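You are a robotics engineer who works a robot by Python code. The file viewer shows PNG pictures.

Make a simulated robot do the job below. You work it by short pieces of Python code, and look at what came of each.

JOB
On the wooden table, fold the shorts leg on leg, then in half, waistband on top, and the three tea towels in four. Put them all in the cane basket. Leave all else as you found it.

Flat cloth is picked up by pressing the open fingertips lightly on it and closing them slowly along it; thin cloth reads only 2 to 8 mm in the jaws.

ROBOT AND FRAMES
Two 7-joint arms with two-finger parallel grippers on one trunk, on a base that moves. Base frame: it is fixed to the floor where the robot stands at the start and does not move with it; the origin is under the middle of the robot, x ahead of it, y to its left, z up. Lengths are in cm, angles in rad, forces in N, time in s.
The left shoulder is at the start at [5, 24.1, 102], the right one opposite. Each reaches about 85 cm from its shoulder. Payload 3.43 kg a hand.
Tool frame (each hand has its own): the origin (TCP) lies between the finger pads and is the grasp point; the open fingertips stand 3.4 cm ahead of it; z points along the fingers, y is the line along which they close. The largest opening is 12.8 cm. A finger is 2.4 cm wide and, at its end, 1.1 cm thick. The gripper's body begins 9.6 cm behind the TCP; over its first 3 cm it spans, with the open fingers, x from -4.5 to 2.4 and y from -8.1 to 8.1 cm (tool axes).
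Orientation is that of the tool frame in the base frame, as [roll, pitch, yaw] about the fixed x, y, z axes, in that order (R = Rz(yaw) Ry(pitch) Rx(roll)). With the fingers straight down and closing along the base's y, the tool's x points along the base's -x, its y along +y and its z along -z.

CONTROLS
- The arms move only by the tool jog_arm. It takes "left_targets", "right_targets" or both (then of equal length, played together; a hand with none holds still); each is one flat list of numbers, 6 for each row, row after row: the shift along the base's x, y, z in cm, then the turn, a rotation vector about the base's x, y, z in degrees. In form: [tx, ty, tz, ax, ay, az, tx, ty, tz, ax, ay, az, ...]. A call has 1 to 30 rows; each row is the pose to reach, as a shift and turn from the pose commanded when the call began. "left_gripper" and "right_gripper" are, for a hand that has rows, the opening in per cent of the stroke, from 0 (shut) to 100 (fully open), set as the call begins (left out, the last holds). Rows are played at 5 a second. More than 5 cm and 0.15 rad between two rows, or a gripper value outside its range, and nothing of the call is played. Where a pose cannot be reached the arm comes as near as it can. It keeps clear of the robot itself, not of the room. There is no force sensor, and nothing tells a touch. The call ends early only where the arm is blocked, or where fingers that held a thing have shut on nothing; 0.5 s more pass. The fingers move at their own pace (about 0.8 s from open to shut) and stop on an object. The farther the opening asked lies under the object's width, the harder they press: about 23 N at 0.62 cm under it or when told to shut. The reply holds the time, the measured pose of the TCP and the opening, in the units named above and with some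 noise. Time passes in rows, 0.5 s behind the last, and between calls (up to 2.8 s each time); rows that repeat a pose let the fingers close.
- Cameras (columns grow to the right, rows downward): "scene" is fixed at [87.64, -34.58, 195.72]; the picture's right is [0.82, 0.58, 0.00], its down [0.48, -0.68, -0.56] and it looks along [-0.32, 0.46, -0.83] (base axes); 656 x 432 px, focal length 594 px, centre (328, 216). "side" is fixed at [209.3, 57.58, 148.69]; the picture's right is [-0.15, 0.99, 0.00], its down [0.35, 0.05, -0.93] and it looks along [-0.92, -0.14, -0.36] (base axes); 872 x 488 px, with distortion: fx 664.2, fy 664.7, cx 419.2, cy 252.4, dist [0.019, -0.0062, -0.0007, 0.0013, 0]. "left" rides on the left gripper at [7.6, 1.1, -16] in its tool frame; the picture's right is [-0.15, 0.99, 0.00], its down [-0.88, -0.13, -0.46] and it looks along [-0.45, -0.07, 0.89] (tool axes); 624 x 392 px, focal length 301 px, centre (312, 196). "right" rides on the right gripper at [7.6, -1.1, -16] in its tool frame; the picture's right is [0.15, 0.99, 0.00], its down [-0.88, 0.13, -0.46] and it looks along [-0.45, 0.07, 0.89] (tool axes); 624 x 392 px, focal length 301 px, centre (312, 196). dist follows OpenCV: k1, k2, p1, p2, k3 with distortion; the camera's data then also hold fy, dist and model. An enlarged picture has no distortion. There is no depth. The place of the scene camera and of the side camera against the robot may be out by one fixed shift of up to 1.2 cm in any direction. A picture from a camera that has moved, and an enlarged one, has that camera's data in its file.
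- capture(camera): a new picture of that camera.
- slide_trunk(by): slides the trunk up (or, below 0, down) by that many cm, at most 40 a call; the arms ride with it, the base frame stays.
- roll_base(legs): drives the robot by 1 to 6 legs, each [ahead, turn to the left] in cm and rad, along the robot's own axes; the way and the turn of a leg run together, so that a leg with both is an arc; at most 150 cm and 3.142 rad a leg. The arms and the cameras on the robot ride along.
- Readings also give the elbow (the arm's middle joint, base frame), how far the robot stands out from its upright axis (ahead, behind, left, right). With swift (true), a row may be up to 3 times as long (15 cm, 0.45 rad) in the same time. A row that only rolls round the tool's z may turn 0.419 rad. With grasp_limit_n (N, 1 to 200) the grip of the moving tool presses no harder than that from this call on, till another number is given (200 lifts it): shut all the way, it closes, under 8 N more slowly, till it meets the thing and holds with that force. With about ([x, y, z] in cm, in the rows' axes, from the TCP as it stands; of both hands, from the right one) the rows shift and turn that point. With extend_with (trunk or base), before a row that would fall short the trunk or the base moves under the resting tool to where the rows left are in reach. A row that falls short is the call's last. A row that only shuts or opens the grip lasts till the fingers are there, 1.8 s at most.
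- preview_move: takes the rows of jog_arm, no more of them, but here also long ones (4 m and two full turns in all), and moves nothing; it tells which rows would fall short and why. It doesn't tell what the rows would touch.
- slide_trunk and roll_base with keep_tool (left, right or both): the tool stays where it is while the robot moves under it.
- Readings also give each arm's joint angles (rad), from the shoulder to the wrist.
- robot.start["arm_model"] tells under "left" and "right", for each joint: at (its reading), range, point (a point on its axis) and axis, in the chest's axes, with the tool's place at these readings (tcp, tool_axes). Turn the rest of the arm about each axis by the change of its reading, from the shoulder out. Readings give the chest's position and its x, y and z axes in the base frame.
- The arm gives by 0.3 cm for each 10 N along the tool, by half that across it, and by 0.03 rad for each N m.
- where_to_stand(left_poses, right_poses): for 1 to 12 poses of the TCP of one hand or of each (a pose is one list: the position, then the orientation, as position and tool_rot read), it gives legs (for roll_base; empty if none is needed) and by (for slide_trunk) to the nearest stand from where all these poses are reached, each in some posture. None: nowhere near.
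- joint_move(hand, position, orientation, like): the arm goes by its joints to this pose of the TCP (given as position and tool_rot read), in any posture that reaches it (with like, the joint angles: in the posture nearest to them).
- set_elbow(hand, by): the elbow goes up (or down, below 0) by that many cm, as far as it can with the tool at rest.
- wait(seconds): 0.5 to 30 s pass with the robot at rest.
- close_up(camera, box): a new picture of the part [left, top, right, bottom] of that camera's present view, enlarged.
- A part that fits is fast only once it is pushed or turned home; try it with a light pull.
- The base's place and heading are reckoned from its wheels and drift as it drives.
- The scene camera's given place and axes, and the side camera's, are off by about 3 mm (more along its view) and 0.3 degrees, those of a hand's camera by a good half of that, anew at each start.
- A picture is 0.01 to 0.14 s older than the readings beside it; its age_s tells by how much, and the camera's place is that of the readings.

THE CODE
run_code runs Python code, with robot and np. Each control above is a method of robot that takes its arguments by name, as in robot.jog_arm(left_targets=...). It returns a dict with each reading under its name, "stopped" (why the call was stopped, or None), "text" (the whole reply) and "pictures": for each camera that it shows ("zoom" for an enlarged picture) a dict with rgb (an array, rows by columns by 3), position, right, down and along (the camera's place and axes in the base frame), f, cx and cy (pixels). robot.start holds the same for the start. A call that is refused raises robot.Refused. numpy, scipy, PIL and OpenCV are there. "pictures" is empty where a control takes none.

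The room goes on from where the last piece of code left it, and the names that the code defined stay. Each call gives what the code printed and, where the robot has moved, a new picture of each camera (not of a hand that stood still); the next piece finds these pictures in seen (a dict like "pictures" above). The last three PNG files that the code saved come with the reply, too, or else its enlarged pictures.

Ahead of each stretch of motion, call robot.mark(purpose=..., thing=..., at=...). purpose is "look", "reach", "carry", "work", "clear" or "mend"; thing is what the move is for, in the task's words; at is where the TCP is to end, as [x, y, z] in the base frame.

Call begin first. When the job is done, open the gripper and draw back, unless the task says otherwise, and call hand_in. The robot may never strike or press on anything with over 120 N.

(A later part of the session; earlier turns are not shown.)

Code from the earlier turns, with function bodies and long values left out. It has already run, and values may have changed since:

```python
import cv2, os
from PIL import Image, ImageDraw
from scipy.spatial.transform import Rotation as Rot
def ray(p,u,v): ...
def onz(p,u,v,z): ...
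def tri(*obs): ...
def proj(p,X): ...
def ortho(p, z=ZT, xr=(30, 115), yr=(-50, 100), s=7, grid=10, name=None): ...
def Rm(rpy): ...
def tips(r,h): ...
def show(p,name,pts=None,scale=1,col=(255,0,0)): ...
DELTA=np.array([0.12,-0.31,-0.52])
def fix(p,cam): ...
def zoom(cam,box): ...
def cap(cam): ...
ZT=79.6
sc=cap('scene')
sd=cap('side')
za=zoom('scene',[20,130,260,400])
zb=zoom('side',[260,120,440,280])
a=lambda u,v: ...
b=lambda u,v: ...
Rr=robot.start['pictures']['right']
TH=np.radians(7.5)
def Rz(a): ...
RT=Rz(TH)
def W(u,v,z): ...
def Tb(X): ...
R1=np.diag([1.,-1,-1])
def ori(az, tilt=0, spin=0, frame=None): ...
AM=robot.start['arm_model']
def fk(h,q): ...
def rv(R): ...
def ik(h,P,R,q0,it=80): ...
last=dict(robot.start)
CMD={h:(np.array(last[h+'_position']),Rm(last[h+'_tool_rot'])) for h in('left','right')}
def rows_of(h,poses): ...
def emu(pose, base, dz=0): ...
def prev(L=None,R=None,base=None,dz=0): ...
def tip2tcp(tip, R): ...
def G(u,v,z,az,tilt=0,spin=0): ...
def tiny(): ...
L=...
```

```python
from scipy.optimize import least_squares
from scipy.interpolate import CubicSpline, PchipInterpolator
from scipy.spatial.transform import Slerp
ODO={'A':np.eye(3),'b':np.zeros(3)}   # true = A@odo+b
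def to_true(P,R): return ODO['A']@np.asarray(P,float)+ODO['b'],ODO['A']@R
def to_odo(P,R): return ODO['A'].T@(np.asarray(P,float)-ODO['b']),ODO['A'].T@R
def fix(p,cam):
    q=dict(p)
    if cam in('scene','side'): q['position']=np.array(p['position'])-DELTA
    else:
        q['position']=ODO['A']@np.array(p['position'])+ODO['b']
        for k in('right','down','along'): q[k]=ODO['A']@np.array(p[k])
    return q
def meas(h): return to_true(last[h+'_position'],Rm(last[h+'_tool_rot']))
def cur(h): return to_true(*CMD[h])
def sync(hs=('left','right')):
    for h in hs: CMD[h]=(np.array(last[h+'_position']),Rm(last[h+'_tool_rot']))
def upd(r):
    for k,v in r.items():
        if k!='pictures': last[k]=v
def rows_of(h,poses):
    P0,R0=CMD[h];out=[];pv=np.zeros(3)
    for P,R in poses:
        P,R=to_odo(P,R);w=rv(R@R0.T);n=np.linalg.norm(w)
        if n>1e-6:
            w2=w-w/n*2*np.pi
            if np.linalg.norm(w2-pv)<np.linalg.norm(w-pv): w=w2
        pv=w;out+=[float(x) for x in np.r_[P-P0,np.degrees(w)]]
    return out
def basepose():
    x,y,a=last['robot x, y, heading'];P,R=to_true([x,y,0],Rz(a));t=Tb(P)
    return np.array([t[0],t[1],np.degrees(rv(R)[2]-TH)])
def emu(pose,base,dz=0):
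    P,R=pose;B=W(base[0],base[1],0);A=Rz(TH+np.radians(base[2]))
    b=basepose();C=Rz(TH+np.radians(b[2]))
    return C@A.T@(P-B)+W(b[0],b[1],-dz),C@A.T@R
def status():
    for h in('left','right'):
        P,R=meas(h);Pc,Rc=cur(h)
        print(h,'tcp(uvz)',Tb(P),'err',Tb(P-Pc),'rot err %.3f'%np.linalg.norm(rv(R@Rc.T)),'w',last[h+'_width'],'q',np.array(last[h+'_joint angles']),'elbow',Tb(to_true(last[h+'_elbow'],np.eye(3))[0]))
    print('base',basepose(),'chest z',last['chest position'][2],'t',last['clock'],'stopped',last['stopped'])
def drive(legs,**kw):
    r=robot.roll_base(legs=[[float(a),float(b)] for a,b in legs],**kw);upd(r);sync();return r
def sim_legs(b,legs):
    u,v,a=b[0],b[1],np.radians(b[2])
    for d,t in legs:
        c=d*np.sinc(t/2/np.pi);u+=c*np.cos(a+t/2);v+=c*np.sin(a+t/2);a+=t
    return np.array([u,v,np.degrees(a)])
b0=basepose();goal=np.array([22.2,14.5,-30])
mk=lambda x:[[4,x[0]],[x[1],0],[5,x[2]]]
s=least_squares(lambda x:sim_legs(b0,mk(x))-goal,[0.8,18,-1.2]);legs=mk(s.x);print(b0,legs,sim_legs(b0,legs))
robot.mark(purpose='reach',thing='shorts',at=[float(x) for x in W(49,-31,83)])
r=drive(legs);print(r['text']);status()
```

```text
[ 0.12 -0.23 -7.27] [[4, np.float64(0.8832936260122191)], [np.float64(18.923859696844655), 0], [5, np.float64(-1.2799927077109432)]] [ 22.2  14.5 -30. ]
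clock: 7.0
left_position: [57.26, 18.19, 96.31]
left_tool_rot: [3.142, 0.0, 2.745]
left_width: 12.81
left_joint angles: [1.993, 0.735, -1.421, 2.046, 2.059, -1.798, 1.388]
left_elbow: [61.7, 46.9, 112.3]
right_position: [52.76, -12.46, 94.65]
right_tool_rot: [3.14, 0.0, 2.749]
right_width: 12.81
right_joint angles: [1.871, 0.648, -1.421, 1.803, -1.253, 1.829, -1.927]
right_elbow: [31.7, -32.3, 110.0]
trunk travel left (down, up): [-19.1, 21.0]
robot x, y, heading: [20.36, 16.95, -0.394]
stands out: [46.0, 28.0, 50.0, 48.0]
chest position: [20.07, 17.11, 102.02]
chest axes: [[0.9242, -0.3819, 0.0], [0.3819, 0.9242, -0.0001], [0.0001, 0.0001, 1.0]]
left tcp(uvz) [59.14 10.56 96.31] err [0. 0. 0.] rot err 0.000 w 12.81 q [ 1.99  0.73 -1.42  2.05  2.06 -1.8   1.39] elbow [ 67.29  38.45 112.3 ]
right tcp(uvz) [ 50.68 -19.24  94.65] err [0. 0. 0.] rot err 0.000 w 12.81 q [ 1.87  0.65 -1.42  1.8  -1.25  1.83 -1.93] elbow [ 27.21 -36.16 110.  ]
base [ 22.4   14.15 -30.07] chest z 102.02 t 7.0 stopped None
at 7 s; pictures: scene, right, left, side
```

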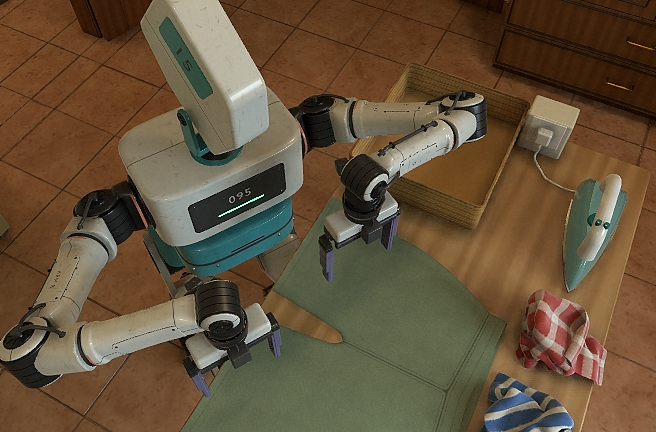

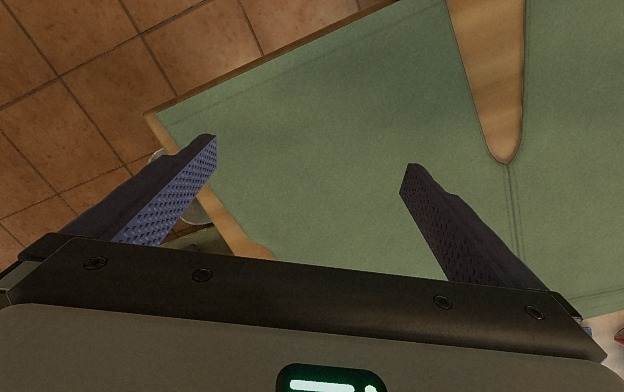

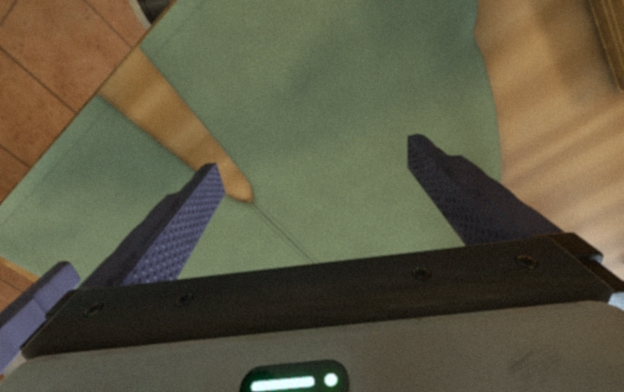

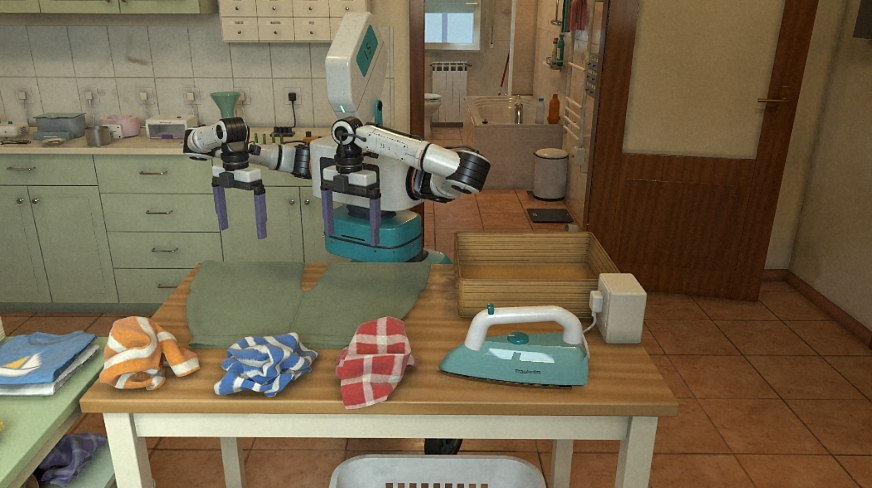

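```python
def tipsT(h):
    P,R=meas(h);w=last[h+'_width']
    return np.array([P+R@np.array([dx,s*(w/2+dy),3.4]) for s in(1,-1) for dx in(1.2,-1.2) for dy in(0,1.1)])
def zoomat(cam,X,half=12,base=None):
    p=base or {'scene':sc,'side':sd}.get(cam) or cap(cam)
    u,v=proj(p,X);d=(np.asarray(X)-p['position'])@p['along'];hw=half*p['f']/d
    H,Wd=p['rgb'].shape[:2];hh=hw*H/Wd
    hw=min(hw,Wd/2);hh=min(hh,H/2)
    u=np.clip(u,hw,Wd-hw);v=np.clip(v,hh,H-hh)
    return zoom(cam,[u-hw,v-hh,u+hw,v+hh])
def ortho(p,z=None,ur=(40,115),vr=(-40,75),s=8,grid=10,name=None,pts=None):
    z=ZT+0.3 if z is None else z
    us=np.arange(ur[1],ur[0],-1/s); vs=np.arange(vr[1],vr[0],-1/s)
    U,V=np.meshgrid(us,vs,indexing='ij')
    P=np.stack([U,V,np.full_like(U,z)],-1).reshape(-1,3)@RT.T
    uv=proj(p,P).astype(np.float32);uv[(P-p['position'])@p['along']<1]=-99;uv=uv.reshape(U.shape+(2,))
    im=cv2.remap(np.ascontiguousarray(p['rgb']),uv[...,0]-0.5,uv[...,1]-0.5,cv2.INTER_CUBIC)
    im=Image.fromarray(im);d=ImageDraw.Draw(im,'RGBA')
    if grid:
        for x in range(int(np.ceil(ur[0]/grid))*grid,int(ur[1])+1,grid):
            v=(ur[1]-x)*s;d.line([(0,v),(im.width,v)],fill=(255,255,255,70));d.text((2,v+1),str(x),fill=(255,255,0,255))
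        for y in range(int(np.ceil(vr[0]/grid))*grid,int(vr[1])+1,grid):
            u=(vr[1]-y)*s;d.line([(u,0),(u,im.height)],fill=(255,255,255,70));d.text((u+2,2),str(y),fill=(255,255,0,255))
    if pts is not None:
        for q in np.atleast_2d(pts):
            a,b=(vr[1]-q[1])*s,(ur[1]-q[0])*s;d.ellipse([a-2,b-2,a+2,b+2],fill=(255,0,255,255))
    if name: im.save(name)
    return im
def sheet(ims,name,cols=2):
    ims=[Image.fromarray(i['rgb']) if isinstance(i,dict) else i for i in ims]
    w=max(i.width for i in ims);h=max(i.height for i in ims);rws=(len(ims)+cols-1)//cols
    o=Image.new('RGB',(w*cols,h*rws))
    for k,i in enumerate(ims): o.paste(i,((k%cols)*w,(k//cols)*h))
    o.save(name)
def marked(p,pts,col=(255,0,0)):
    im=Image.fromarray(p['rgb']);d=ImageDraw.Draw(im)
    for u,v in np.atleast_2d(proj(p,pts)): d.ellipse([u-2,v-2,u+2,v+2],fill=col)
    return im
def tipcheck(name='a.png'):
    ims=[]
    for h in('left','right'):
        T=tipsT(h)
        for cam in('scene','side'): ims.append(marked(zoomat(cam,T.mean(0),13),T))
    sheet(ims,name)
tipcheck()
pr=cap('right');pl=cap('left')
ortho(pr,ur=(40,75),vr=(-40,10),s=14,grid=5,name='o1.png')
print('crotch',Tb(onz(pr,506,165,80)),Tb(onz(pl,249,202,80)),Tb(onz(cap('scene'),343,342,80)),Tb(tri((pr,506,165),(pl,249,202))[0]))
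```

```text
crotch [62.36 -1.2  80.  ] [61.91 -1.49 80.  ] [62.92 -1.88 80.  ] [61.96 -1.37 80.38]
at 7 s; pictures: a.png, o1.png
```

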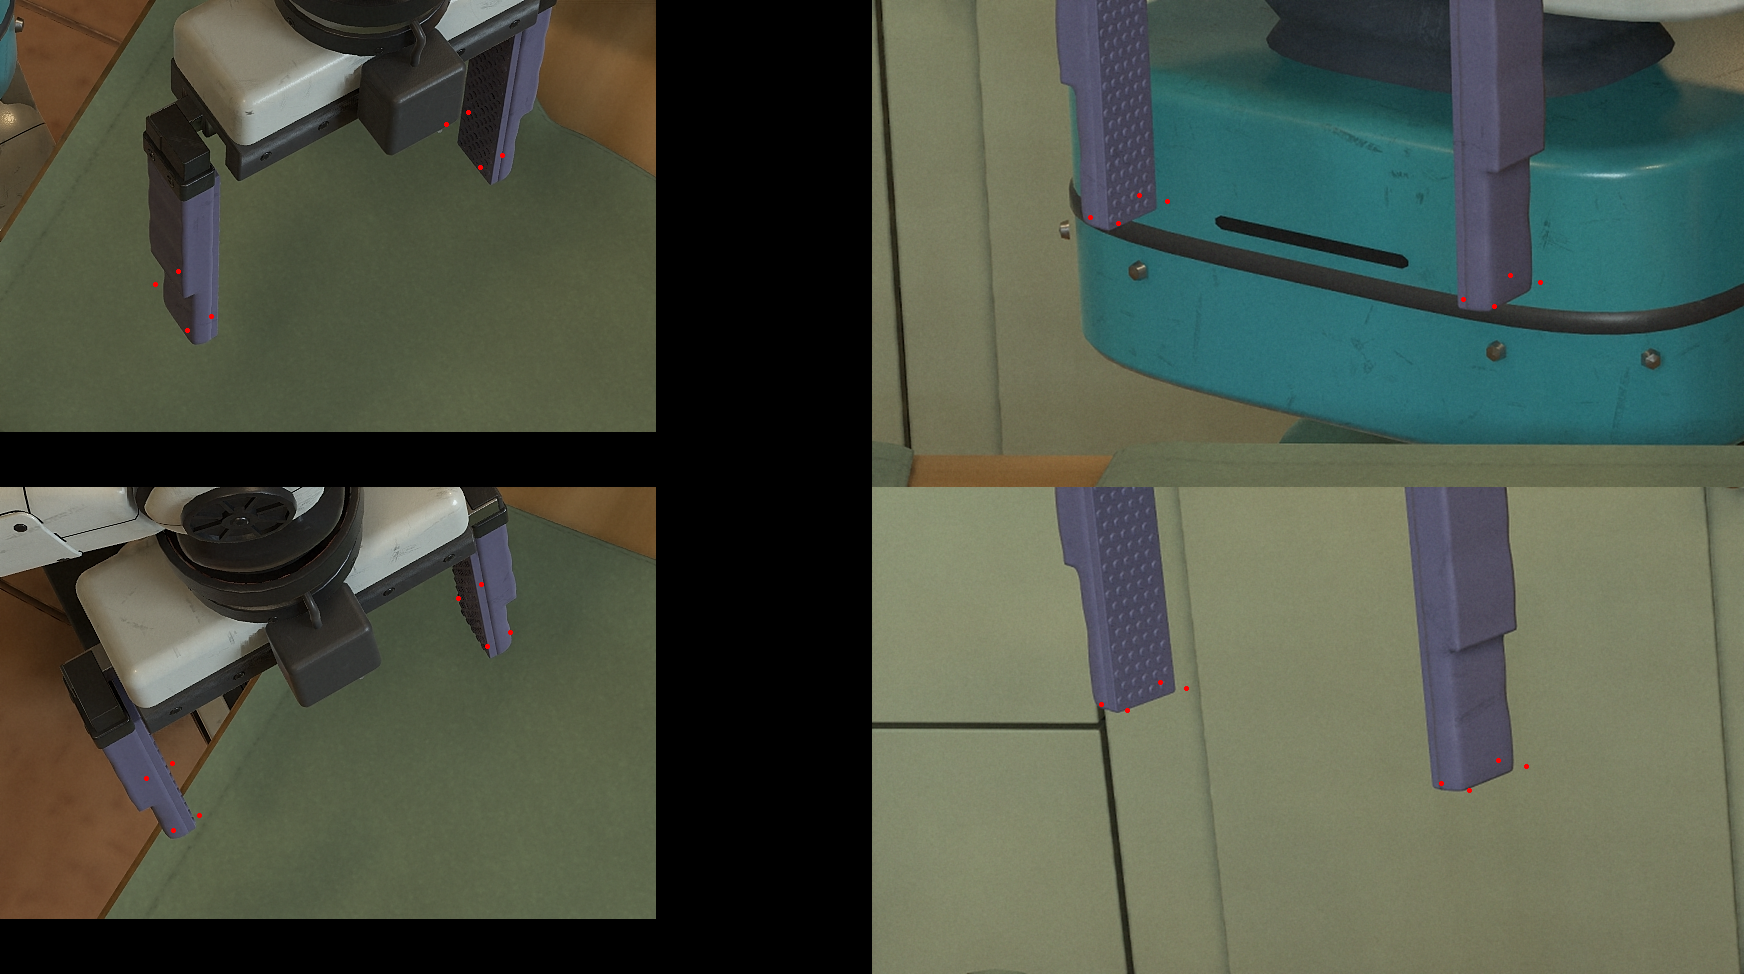

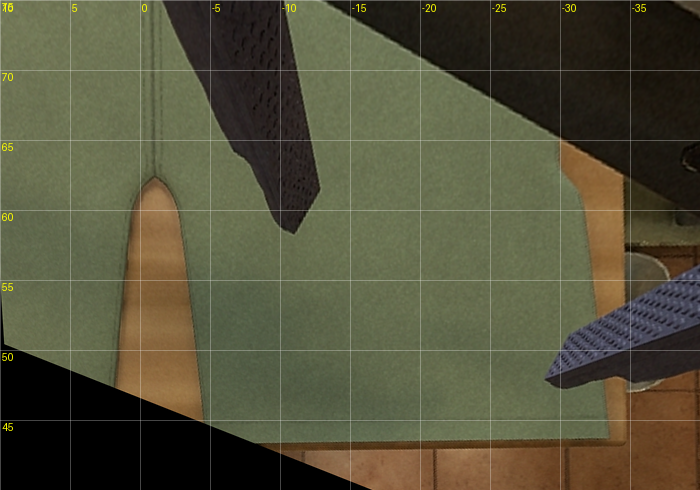

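```python
ODO['b']=W(0.5,-0.3,0)
def dense(start,wps,n=400,smooth=True):
    ps=[start]+list(wps);k=len(ps);P=np.array([p for p,_ in ps]);t=np.arange(k)
    return P,Rot.from_matrix(np.array([r for _,r in ps]))
def plan(paths,step=4.5,rstep=0.135,smooth=True,ease=True,nmin=1):
    # paths: {hand:[poses]} with equal counts; returns {hand:[row poses]}
    hs=list(paths);k=len(paths[hs[0]])+1
    D={h:dense(cur(h),paths[h]) for h in hs}
    seg=np.full(k-1,1e-3)
    for h in hs:
        P,R=D[h]
        seg=np.maximum(seg,np.maximum(np.linalg.norm(np.diff(P,axis=0),axis=1)/step,(R[1:]*R[:-1].inv()).magnitude()/rstep))
    t=np.r_[0,np.cumsum(seg)];tt=np.linspace(0,t[-1],600)
    F={h:((PchipInterpolator(t,D[h][0]) if smooth and k>2 else (lambda x,P=D[h][0]:np.stack([np.interp(x,t,P[:,i]) for i in range(3)],-1))),Slerp(t,D[h][1])) for h in hs}
    ds=np.full(599,1e-9)
    for h in hs:
        P=F[h][0](tt);R=F[h][1](tt)
        ds=np.maximum(ds,np.maximum(np.linalg.norm(np.diff(P,axis=0),axis=1)/step,(R[1:]*R[:-1].inv()).magnitude()/rstep))
    s=np.r_[0,np.cumsum(ds)];L=s[-1]
    if ease and L>2.5:
        n=int(np.ceil(L+1.2-1e-6));w=np.ones(n);w[0]=0.55;w[-1]=0.45;w[-2]=0.8
    else:
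        n=max(nmin,int(np.ceil(L-1e-6)));w=np.ones(n)
    ti=np.clip(np.interp(np.cumsum(w)/w.sum()*L,s,tt),0,t[-1])
    return {h:list(zip(F[h][0](ti),F[h][1](ti).as_matrix())) for h in hs}
def pct(w): return float(np.clip(w/12.8*100,0,100))
def play(rows,lg=None,rg=None,check=True,**kw):
    hs=list(rows);n=len(rows[hs[0]]);i=0;parts=int(np.ceil(n/30));sz=int(np.ceil(n/parts))
    while i<n:
        a={h+'_targets':rows_of(h,rows[h][i:i+sz]) for h in hs}
        if check:
            t=robot.preview_move(**a)['text']
            if 'every row is in reach' not in t: raise RuntimeError('preview: '+t)
        if i==0:
            if lg is not None: a['left_gripper']=pct(lg)
            if rg is not None: a['right_gripper']=pct(rg)
        r=robot.jog_arm(**a,**kw);upd(r)
        if r['stopped']:
            sync(hs);status();raise RuntimeError('stopped: '+str(r['stopped']))
        for h in hs: CMD[h]=to_odo(*rows[h][min(i+sz,n)-1])
        i+=sz
    return r
def go(L=None,R=None,lg=None,rg=None,step=4.5,rstep=0.135,smooth=True,ease=True,nmin=1,dry=False,check=True,**kw):
    paths={h:p for h,p in(('left',L),('right',R)) if p}
    rows=plan(paths,step,rstep,smooth,ease,nmin)
    if dry:
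        n=len(next(iter(rows.values())));idx=np.unique(np.linspace(0,n-1,min(n,30)).round().astype(int))
        return n,robot.preview_move(**{h+'_targets':rows_of(h,[rows[h][i] for i in idx]) for h in rows})['text']
    return play(rows,lg,rg,check,**kw)
def mark(p,thing,pose): robot.mark(purpose=p,thing=thing,at=[round(float(x),1) for x in to_odo(*pose)[0]])
def sh(pose,du=0,dv=0,dz=0): return pose[0]+W(du,dv,dz),pose[1]
L=[G(76,-4,92,-20,22,180),G(88.3,-19.5,ZT+4,-15,42,180)]
R=[G(49.5,-27,89,75,0,0),G(47.8,-31.2,ZT+4,0,0,0)]
print(go(L,R,dry=True))
mark('reach','shorts',L[-1])
go(L,R,lg=6.5,rg=6.5);status()
pr=cap('right');pl=cap('left')
sheet([ortho(pr,z=80.3,ur=(38,60),vr=(-42,-20),s=24,grid=2),ortho(pl,z=80.3,ur=(80,102),vr=(-32,-10),s=24,grid=2)],'o1.png')
```

```text
(21, 'every row is in reach')
left tcp(uvz) [ 86.04 -18.98  86.96] err [-0.06 -0.06  0.03] rot err 0.004 w 6.53 q [ 1.71 -0.04 -1.76  0.86  1.1  -1.25  1.28] elbow [ 63.95  14.34 105.7 ]
right tcp(uvz) [ 47.78 -31.18  86.99] err [-0.02  0.02 -0.01] rot err 0.007 w 6.5 q [ 1.95  0.95 -1.78  1.83 -1.33  1.61  0.34] elbow [ 18.86 -39.33 108.9 ]
base [ 22.9   13.85 -30.07] chest z 101.96 t 11.6 stopped None
at 12 s; pictures: scene, right, left, side, o1.png
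```

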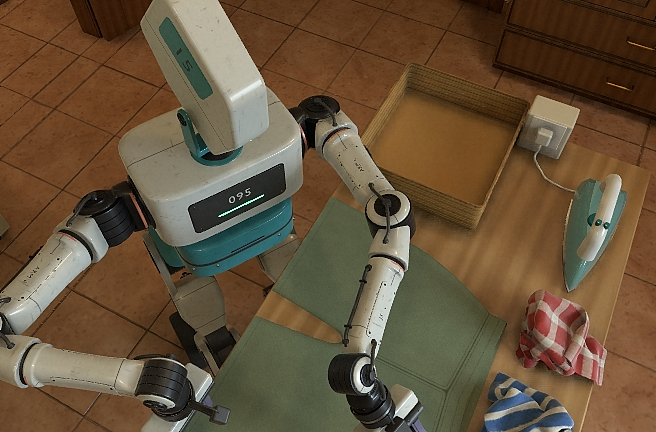

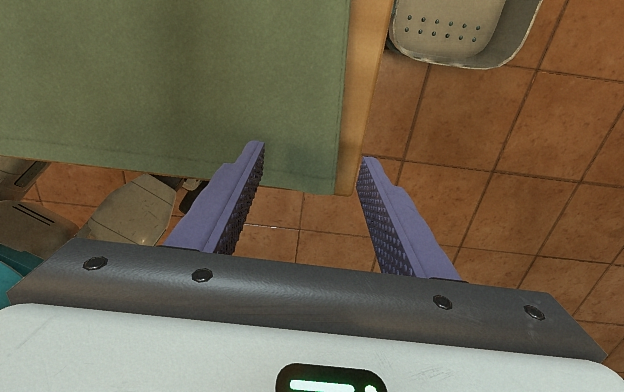

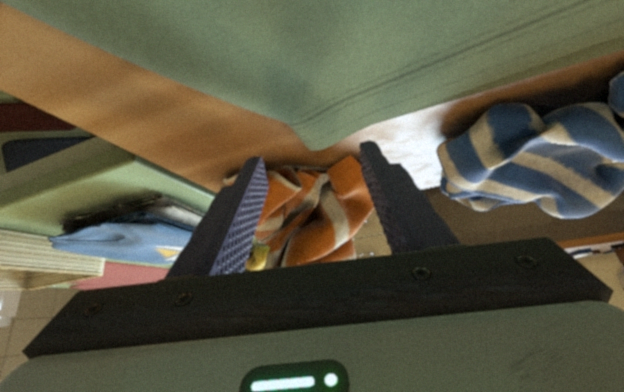

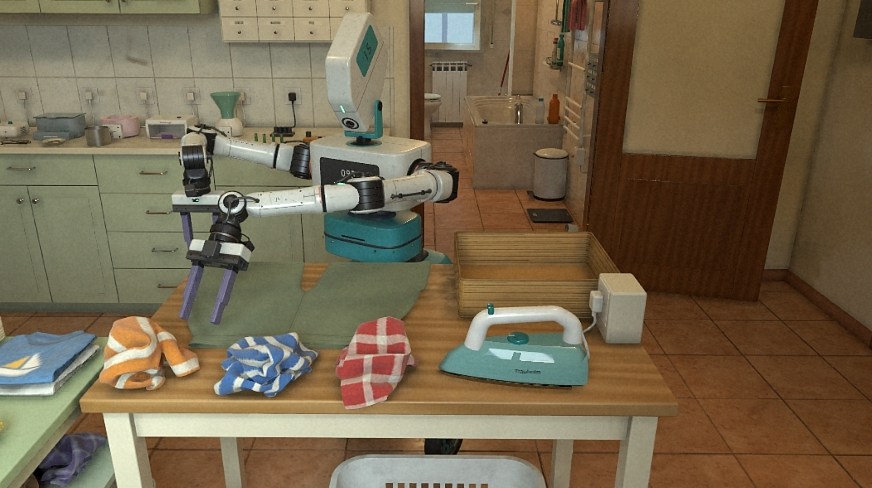

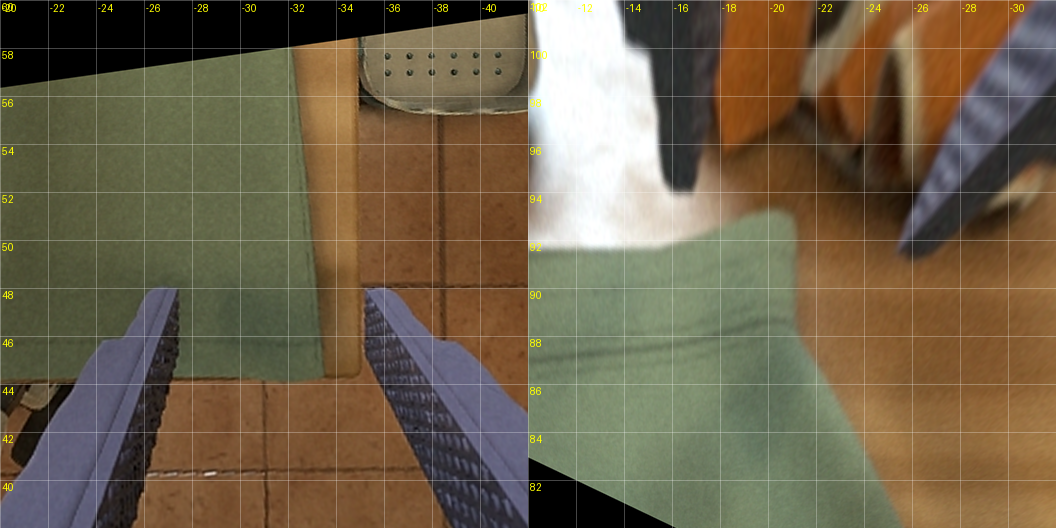

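```python
gl=lambda z,dv=0:G(88.8+0.27*dv,-19.6+dv,z,-15,42,180)
gr=lambda z,dv=0:G(47.8,-30.8+dv,z,0,0,0)
mark('reach','shorts',gl(ZT))
def errs():
    return {h:(Tb(meas(h)[0]-cur(h)[0]).round(2),round(float(np.linalg.norm(rv(meas(h)[1]@cur(h)[1].T))),3),last[h+'_width']) for h in('left','right')}
go([gl(79.9)],[gr(79.9)],nmin=2);print(79.9,errs())
go([gl(79.5)],[gr(79.5)]);print(79.5,errs())
z=zoomat('side',W(88,-19,81),12);show(z,'a.png')
```

```text
79.9 {'left': (array([-0.06, -0.01,  0.39]), 0.007, 6.51), 'right': (array([-0.05, -0.02,  0.3 ]), 0.008, 6.47)}
79.5 {'left': (array([-0.09, -0.01,  0.75]), 0.015, 6.51), 'right': (array([-0.06, -0.02,  0.66]), 0.013, 6.44)}
at 13 s; pictures: scene, right, left, side, a.png
```

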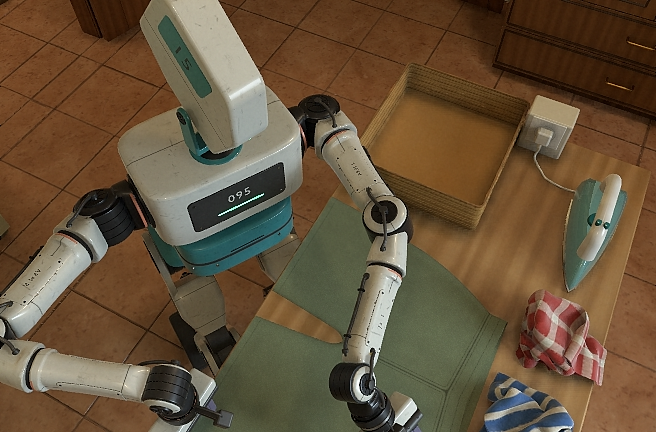

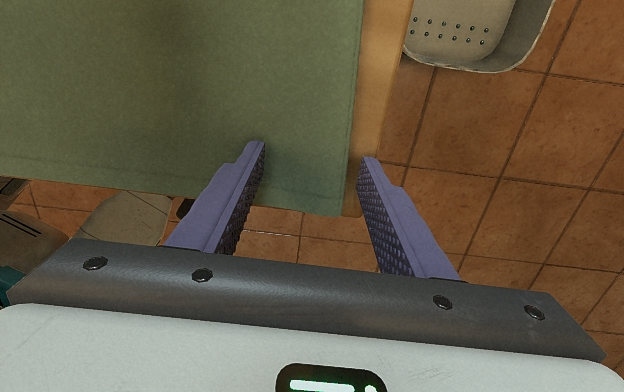

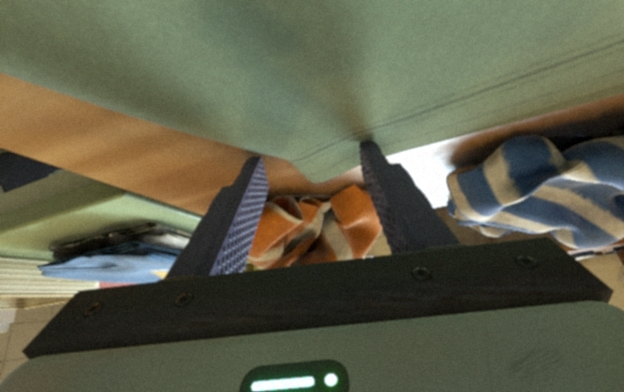

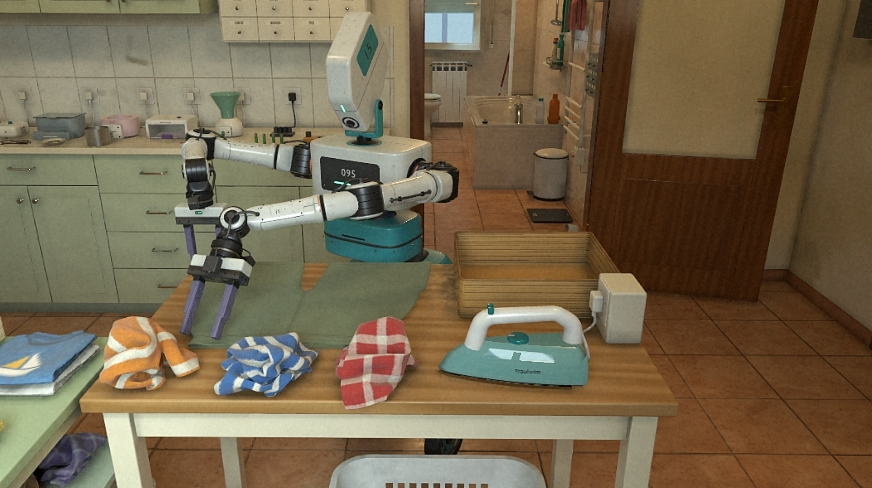

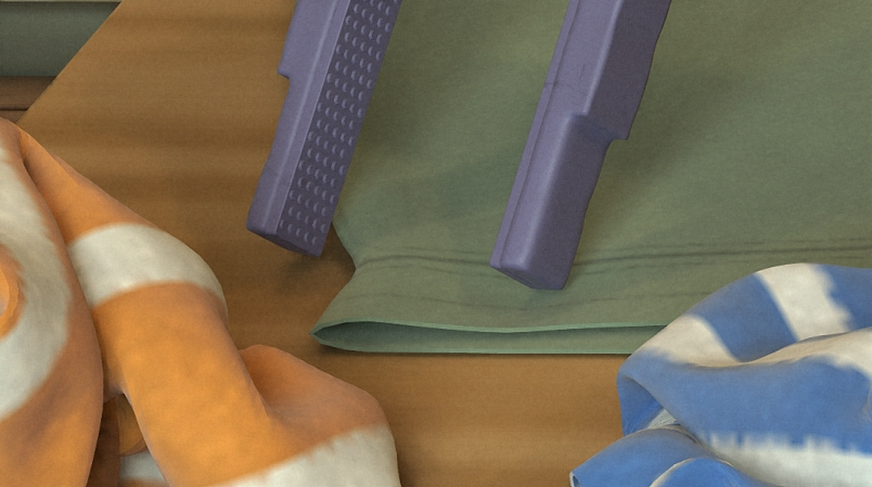

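```python
ZT=79.8
mark('work','shorts',gl(79.9,2.4))
ims=[]
for w,dv in((4.6,0.8),(2.7,1.6),(0,2.4)):
    go([gl(79.9,dv)],[gr(79.9,dv)],lg=w,rg=w,nmin=2);print(w,errs())
    ims+= [zoomat('side',W(88,-18,81),9),zoom('right',[200,90,420,228])]
sheet(ims,'a.png')
```

```text
4.6 {'left': (array([0.03, 0.13, 0.39]), 0.012, 4.49), 'right': (array([-0.  ,  0.  ,  0.31]), 0.01, 4.63)}
2.7 {'left': (array([-0.07,  0.01,  0.41]), 0.01, 2.51), 'right': (array([0.01, 0.05, 0.32]), 0.006, 2.64)}
0 {'left': (array([-0.12, -0.08,  0.44]), 0.007, 0.77), 'right': (array([0.1 , 0.06, 0.33]), 0.008, 0.49)}
at 17 s; pictures: scene, right, left, side, a.png
```

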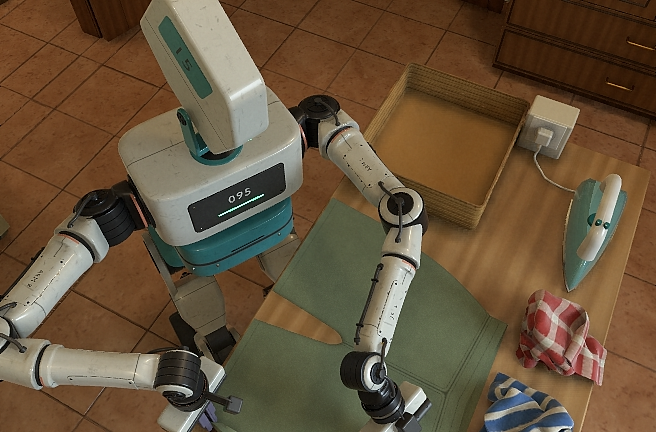

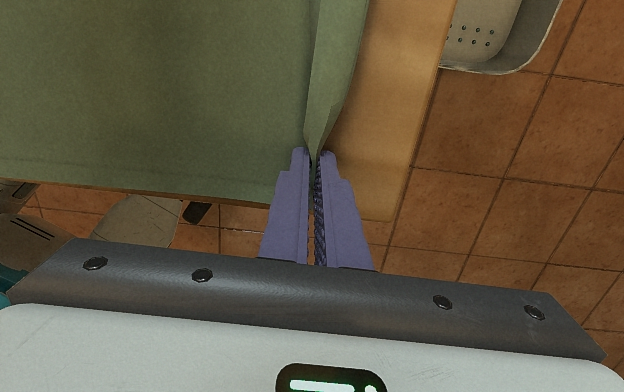

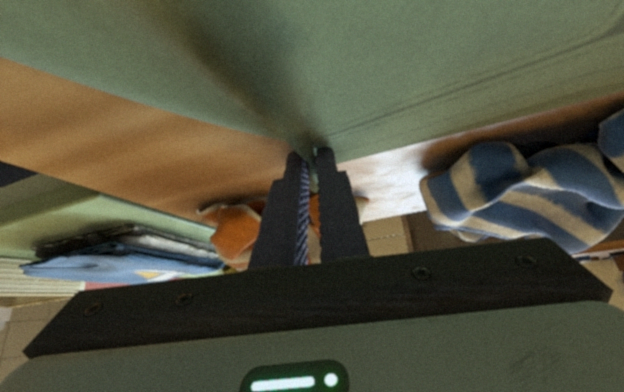

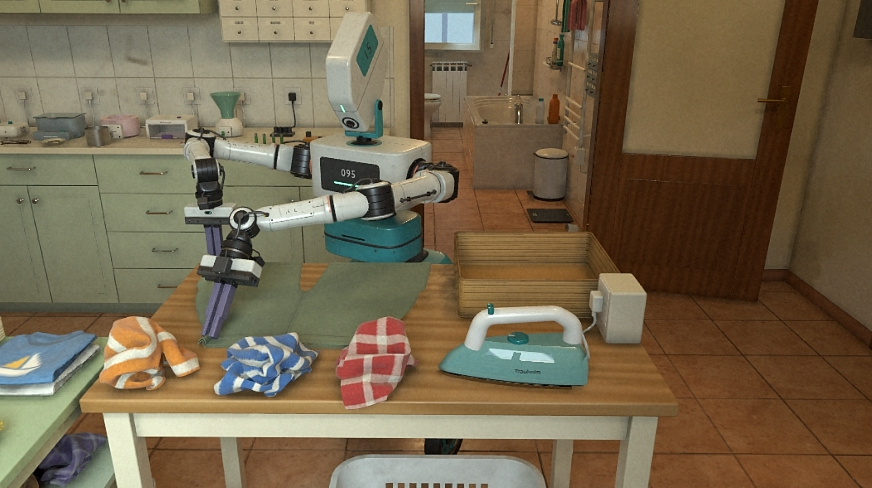

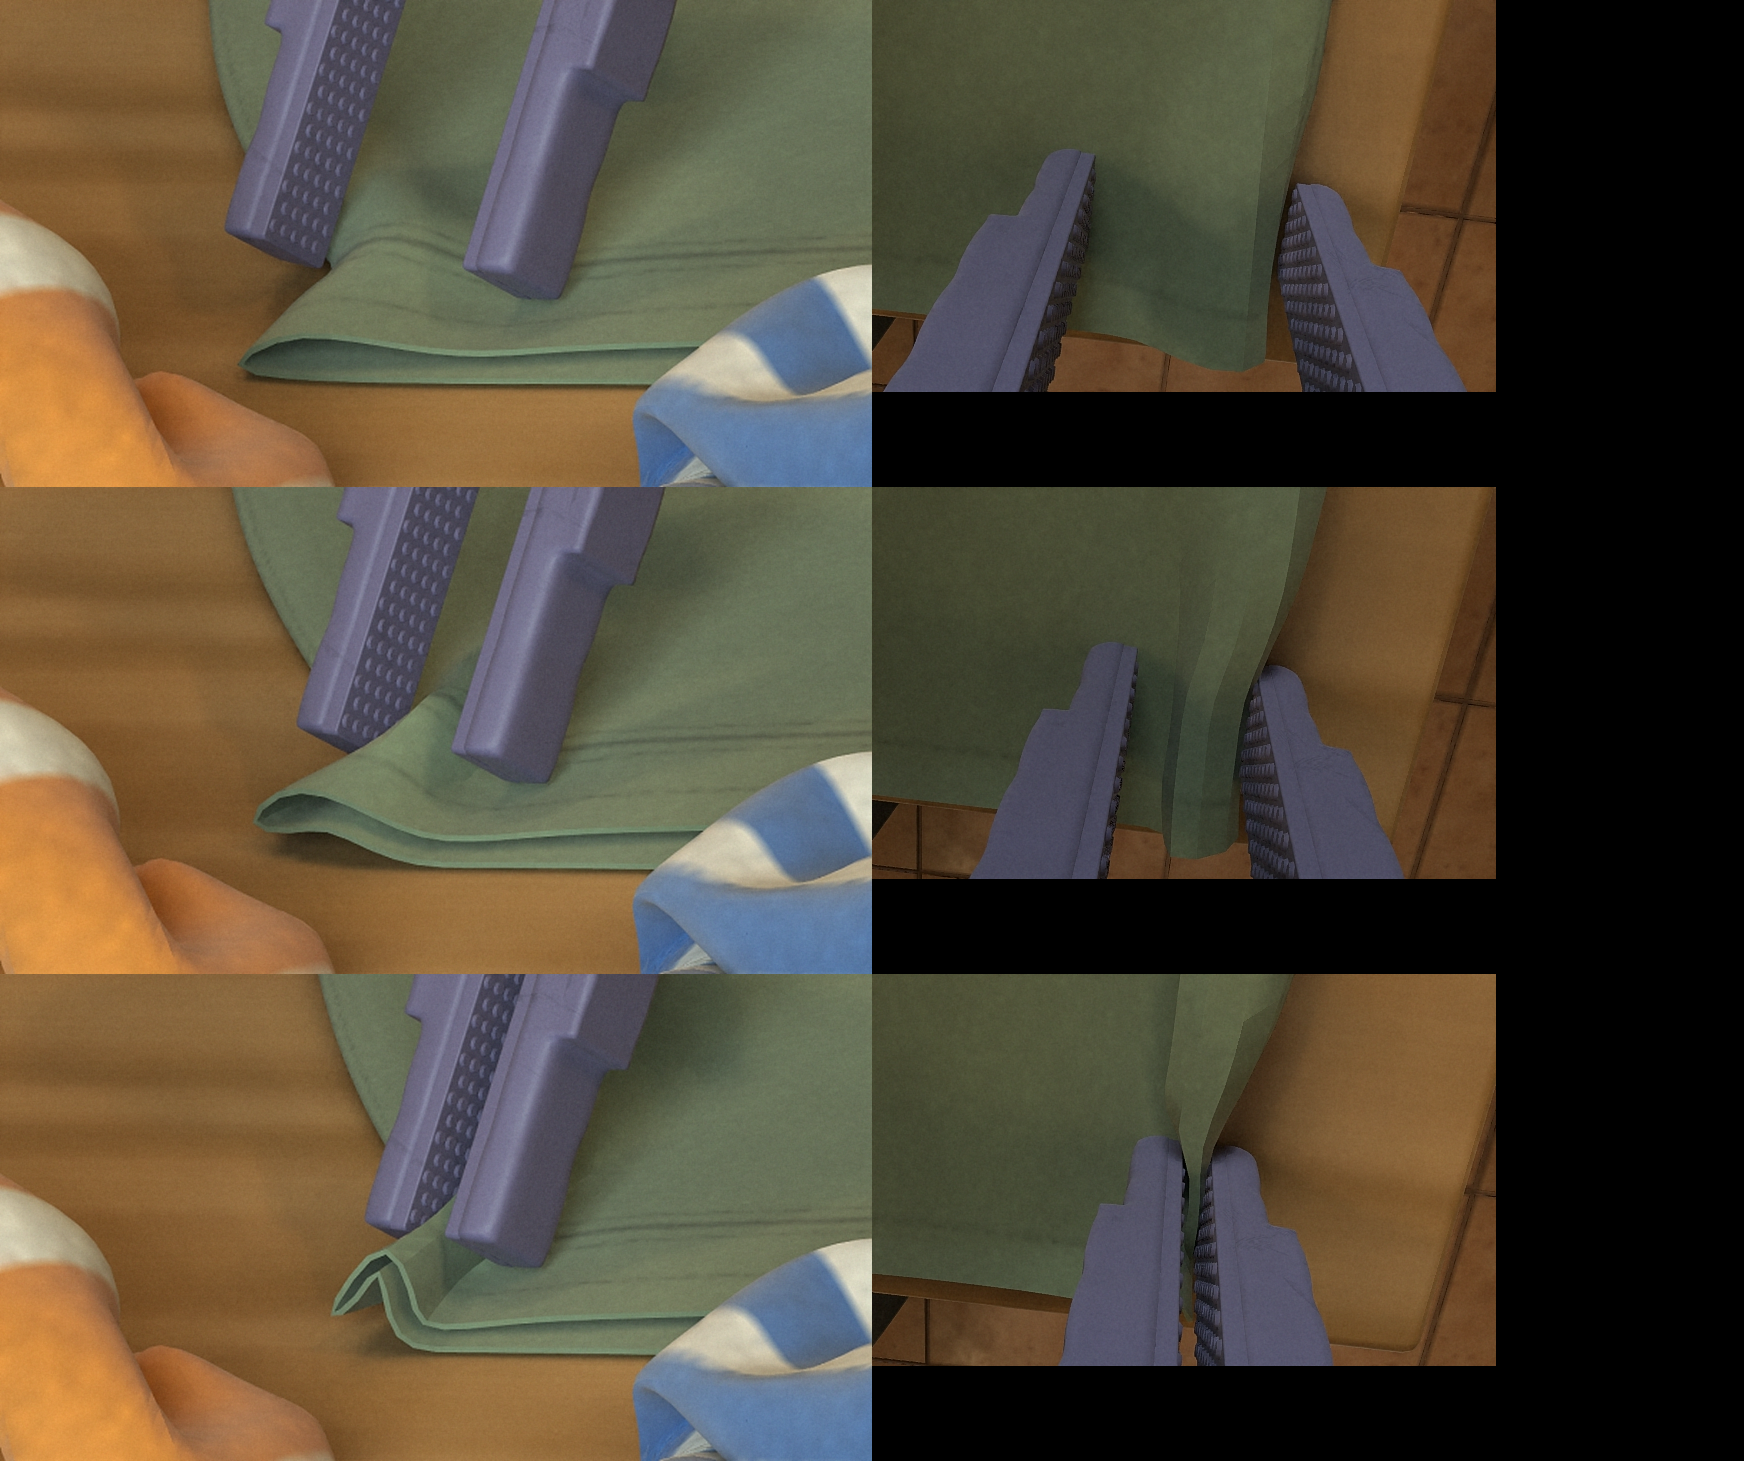

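```python
VC=-1.7
def tiltv(R,deg):  # lean the fingers toward +v by deg
    return Rot.from_rotvec(W(1,0,0)*np.radians(deg)).as_matrix()@R
def TP(u,v,z,R): return W(u,v,z)-3.4*R[:,2],R      # pose by the middle of the fingertips
def arcR(a,tl):
    r=np.interp(a,[0,180],[26.7,26.0]);a=np.radians(a)
    return TP(47.8,VC-r*np.cos(a),80.3+0.93*r*np.sin(a)+a/np.pi*1.0,tiltv(ori(0),tl))
def arcL(a,az,tl,lean=0):
    r=np.interp(a,[0,180],[15.5,14.5]);a=np.radians(a)
    return TP(89.4,VC-r*np.cos(a),81.1+0.93*r*np.sin(a)+a/np.pi*1.0,tiltv(ori(az,tl,180),lean))
A1=[15,35,55,75,90]
R_1=[arcR(a,t) for a,t in zip(A1,[6,14,20,22,20])];L_1=[arcL(a,-15,42) for a in A1]
A2=[110,130,150,165,178]
R_2=[arcR(a,t) for a,t in zip(A2,[14,8,0,-5,-8])];L_2=[arcL(a,az,t,l) for a,az,t,l in zip(A2,[-15,-15,-15,-15,-15],[40,37,34,32,30],[0,-5,-10,-15,-20])]
print(go(L_1,R_1,dry=True))
for hd in(0,5,10):
    b=(22.9,13.85,hd)
    print(hd,prev([L_1[-1]]+L_2,[R_1[-1]]+R_2,b))
tiny()
```

```text
(11, 'every row is in reach')
0 every row is in reach
5 left hand would fall short: row 1, 2 (row 1: the arm would meet the robot's body; short by 5.9 cm and 0.122 rad; another posture of the arm reaches the last pose; with extend_with the robot looks for a place from which the rows are in reach)
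10 left hand would fall short: row 1, 2 (row 1: the arm would meet the robot's body; short by 11.4 cm and 0.227 rad; another posture of the arm reaches the last pose; with extend_with the robot looks for a place from which the rows are in reach)
at 17 s; pictures: scene, side, t.png
```

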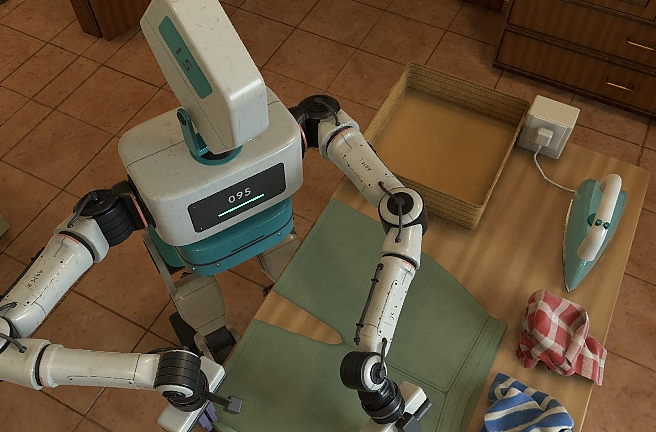

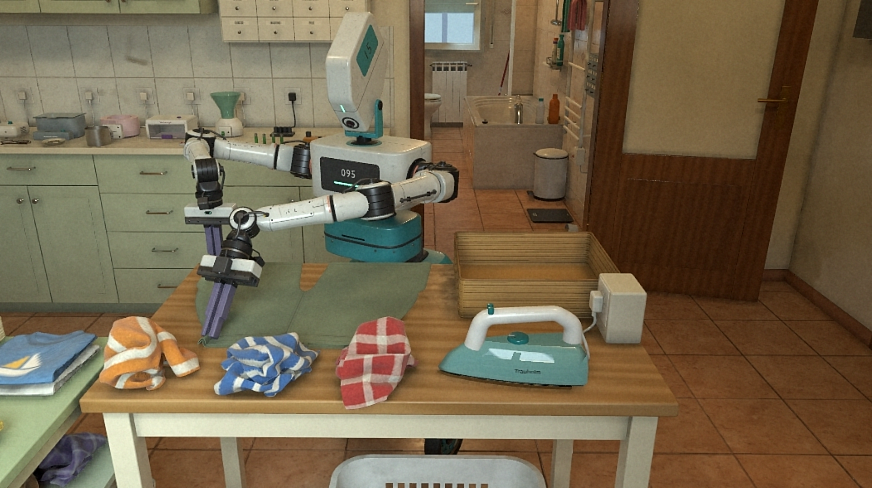

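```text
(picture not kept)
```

```python
La=L_1+[arcL(105,-15,40)];Ra=R_1+[arcR(105,17)]
n,t=go(La,Ra,dry=True,step=3.5);print(n,t)
if 'every row' not in t: La,Ra=L_1,R_1
mark('work','shorts',La[-1])
go(La,Ra,step=3.5);status()
show(zoomat('side',W(70,0,90),42),'a.png')
```

```text
15 every row is in reach
left tcp(uvz) [87.19  2.7  97.66] err [-0.1  -0.03 -0.03] rot err 0.003 w 0.69 q [ 1.98  0.67 -1.7   1.64  1.24 -1.44  1.24] elbow [ 68.23  36.07 111.9 ]
right tcp(uvz) [ 47.78   4.13 107.74] err [-0.02  0.02 -0.01] rot err 0.007 w 0.4 q [ 2.34  0.29 -1.49  1.68 -0.63  1.51  0.99] elbow [ 30.07 -26.18 123.3 ]
base [ 22.9   13.85 -30.07] chest z 102.03 t 20.0 stopped None
at 20 s; pictures: scene, right, left, side, a.png
```

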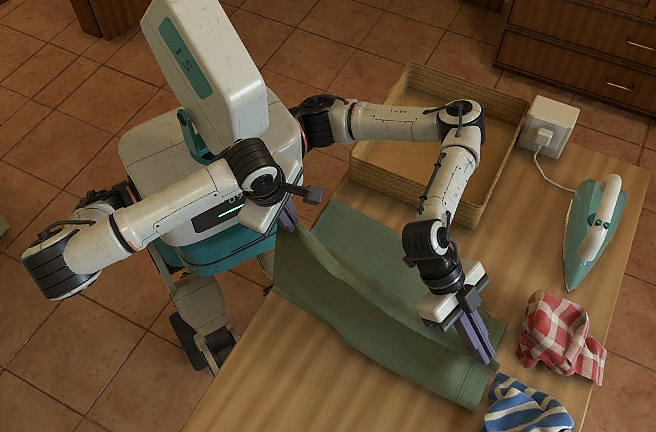

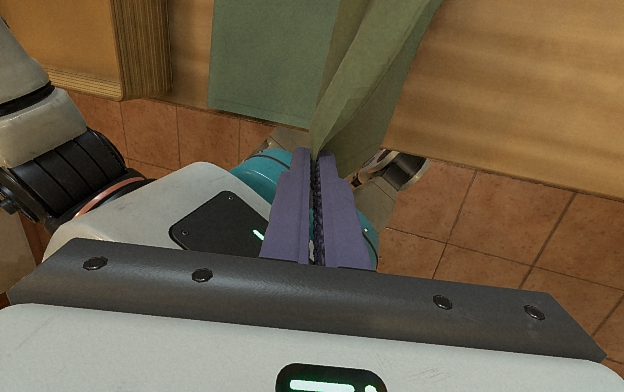

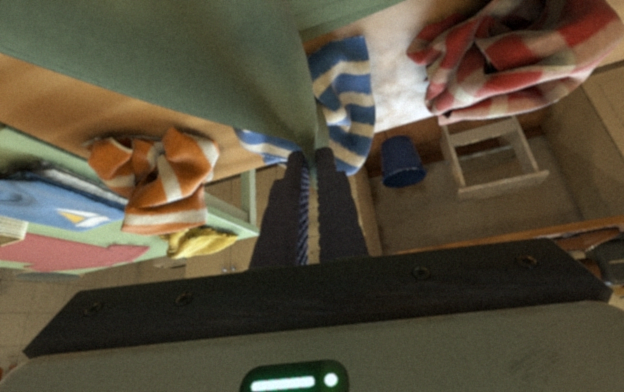

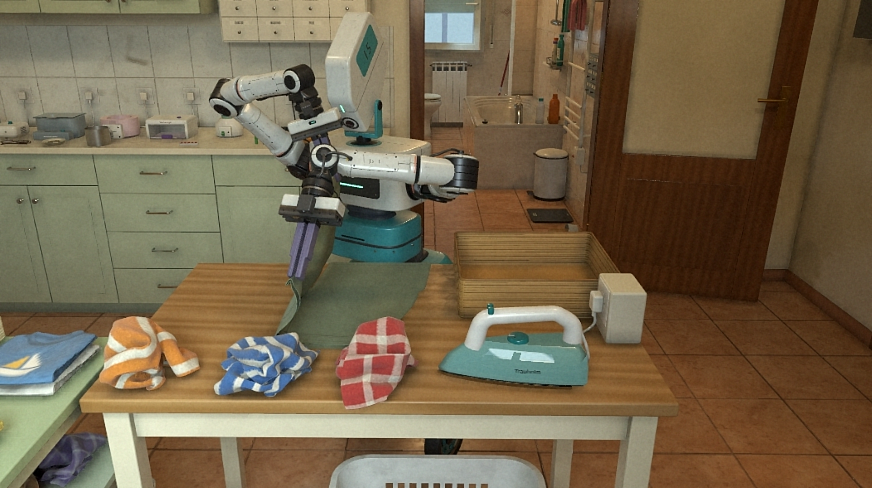

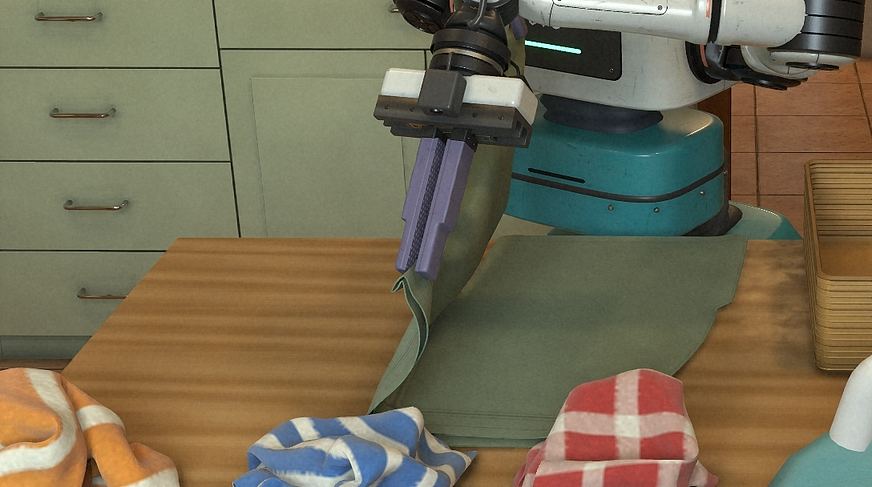

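```python
r=drive([[0,0.525]],keep_tool='both');status()
s_=zoom('scene',[250,180,560,432])
ortho(s_,z=80.2,ur=(40,100),vr=(-12,40),s=12,grid=5,name='o1.png')
ims=[]
for h in('left','right'):
    P,R=meas(h);T=tipsT(h)
    for cam in('scene','side'): ims.append(marked(zoomat(cam,T.mean(0),9),T))
sheet(ims,'a.png')
```

```text
left tcp(uvz) [87.41  3.52 97.72] err [0. 0. 0.] rot err 0.000 w 0.69 q [ 1.88 -0.15 -1.59  0.9   1.34 -1.23  0.86] elbow [ 56.29  31.99 111.2 ]
right tcp(uvz) [ 47.97   4.38 107.76] err [0. 0. 0.] rot err 0.000 w 0.4 q [ 2.51  0.79 -1.56  2.03 -0.59  1.55  1.39] elbow [ 41.93 -30.36 120.9 ]
base [22.81 14.31  0.87] chest z 102.05 t 27.4 stopped None
at 28 s; pictures: scene, right, left, side, o1.png, a.png
```

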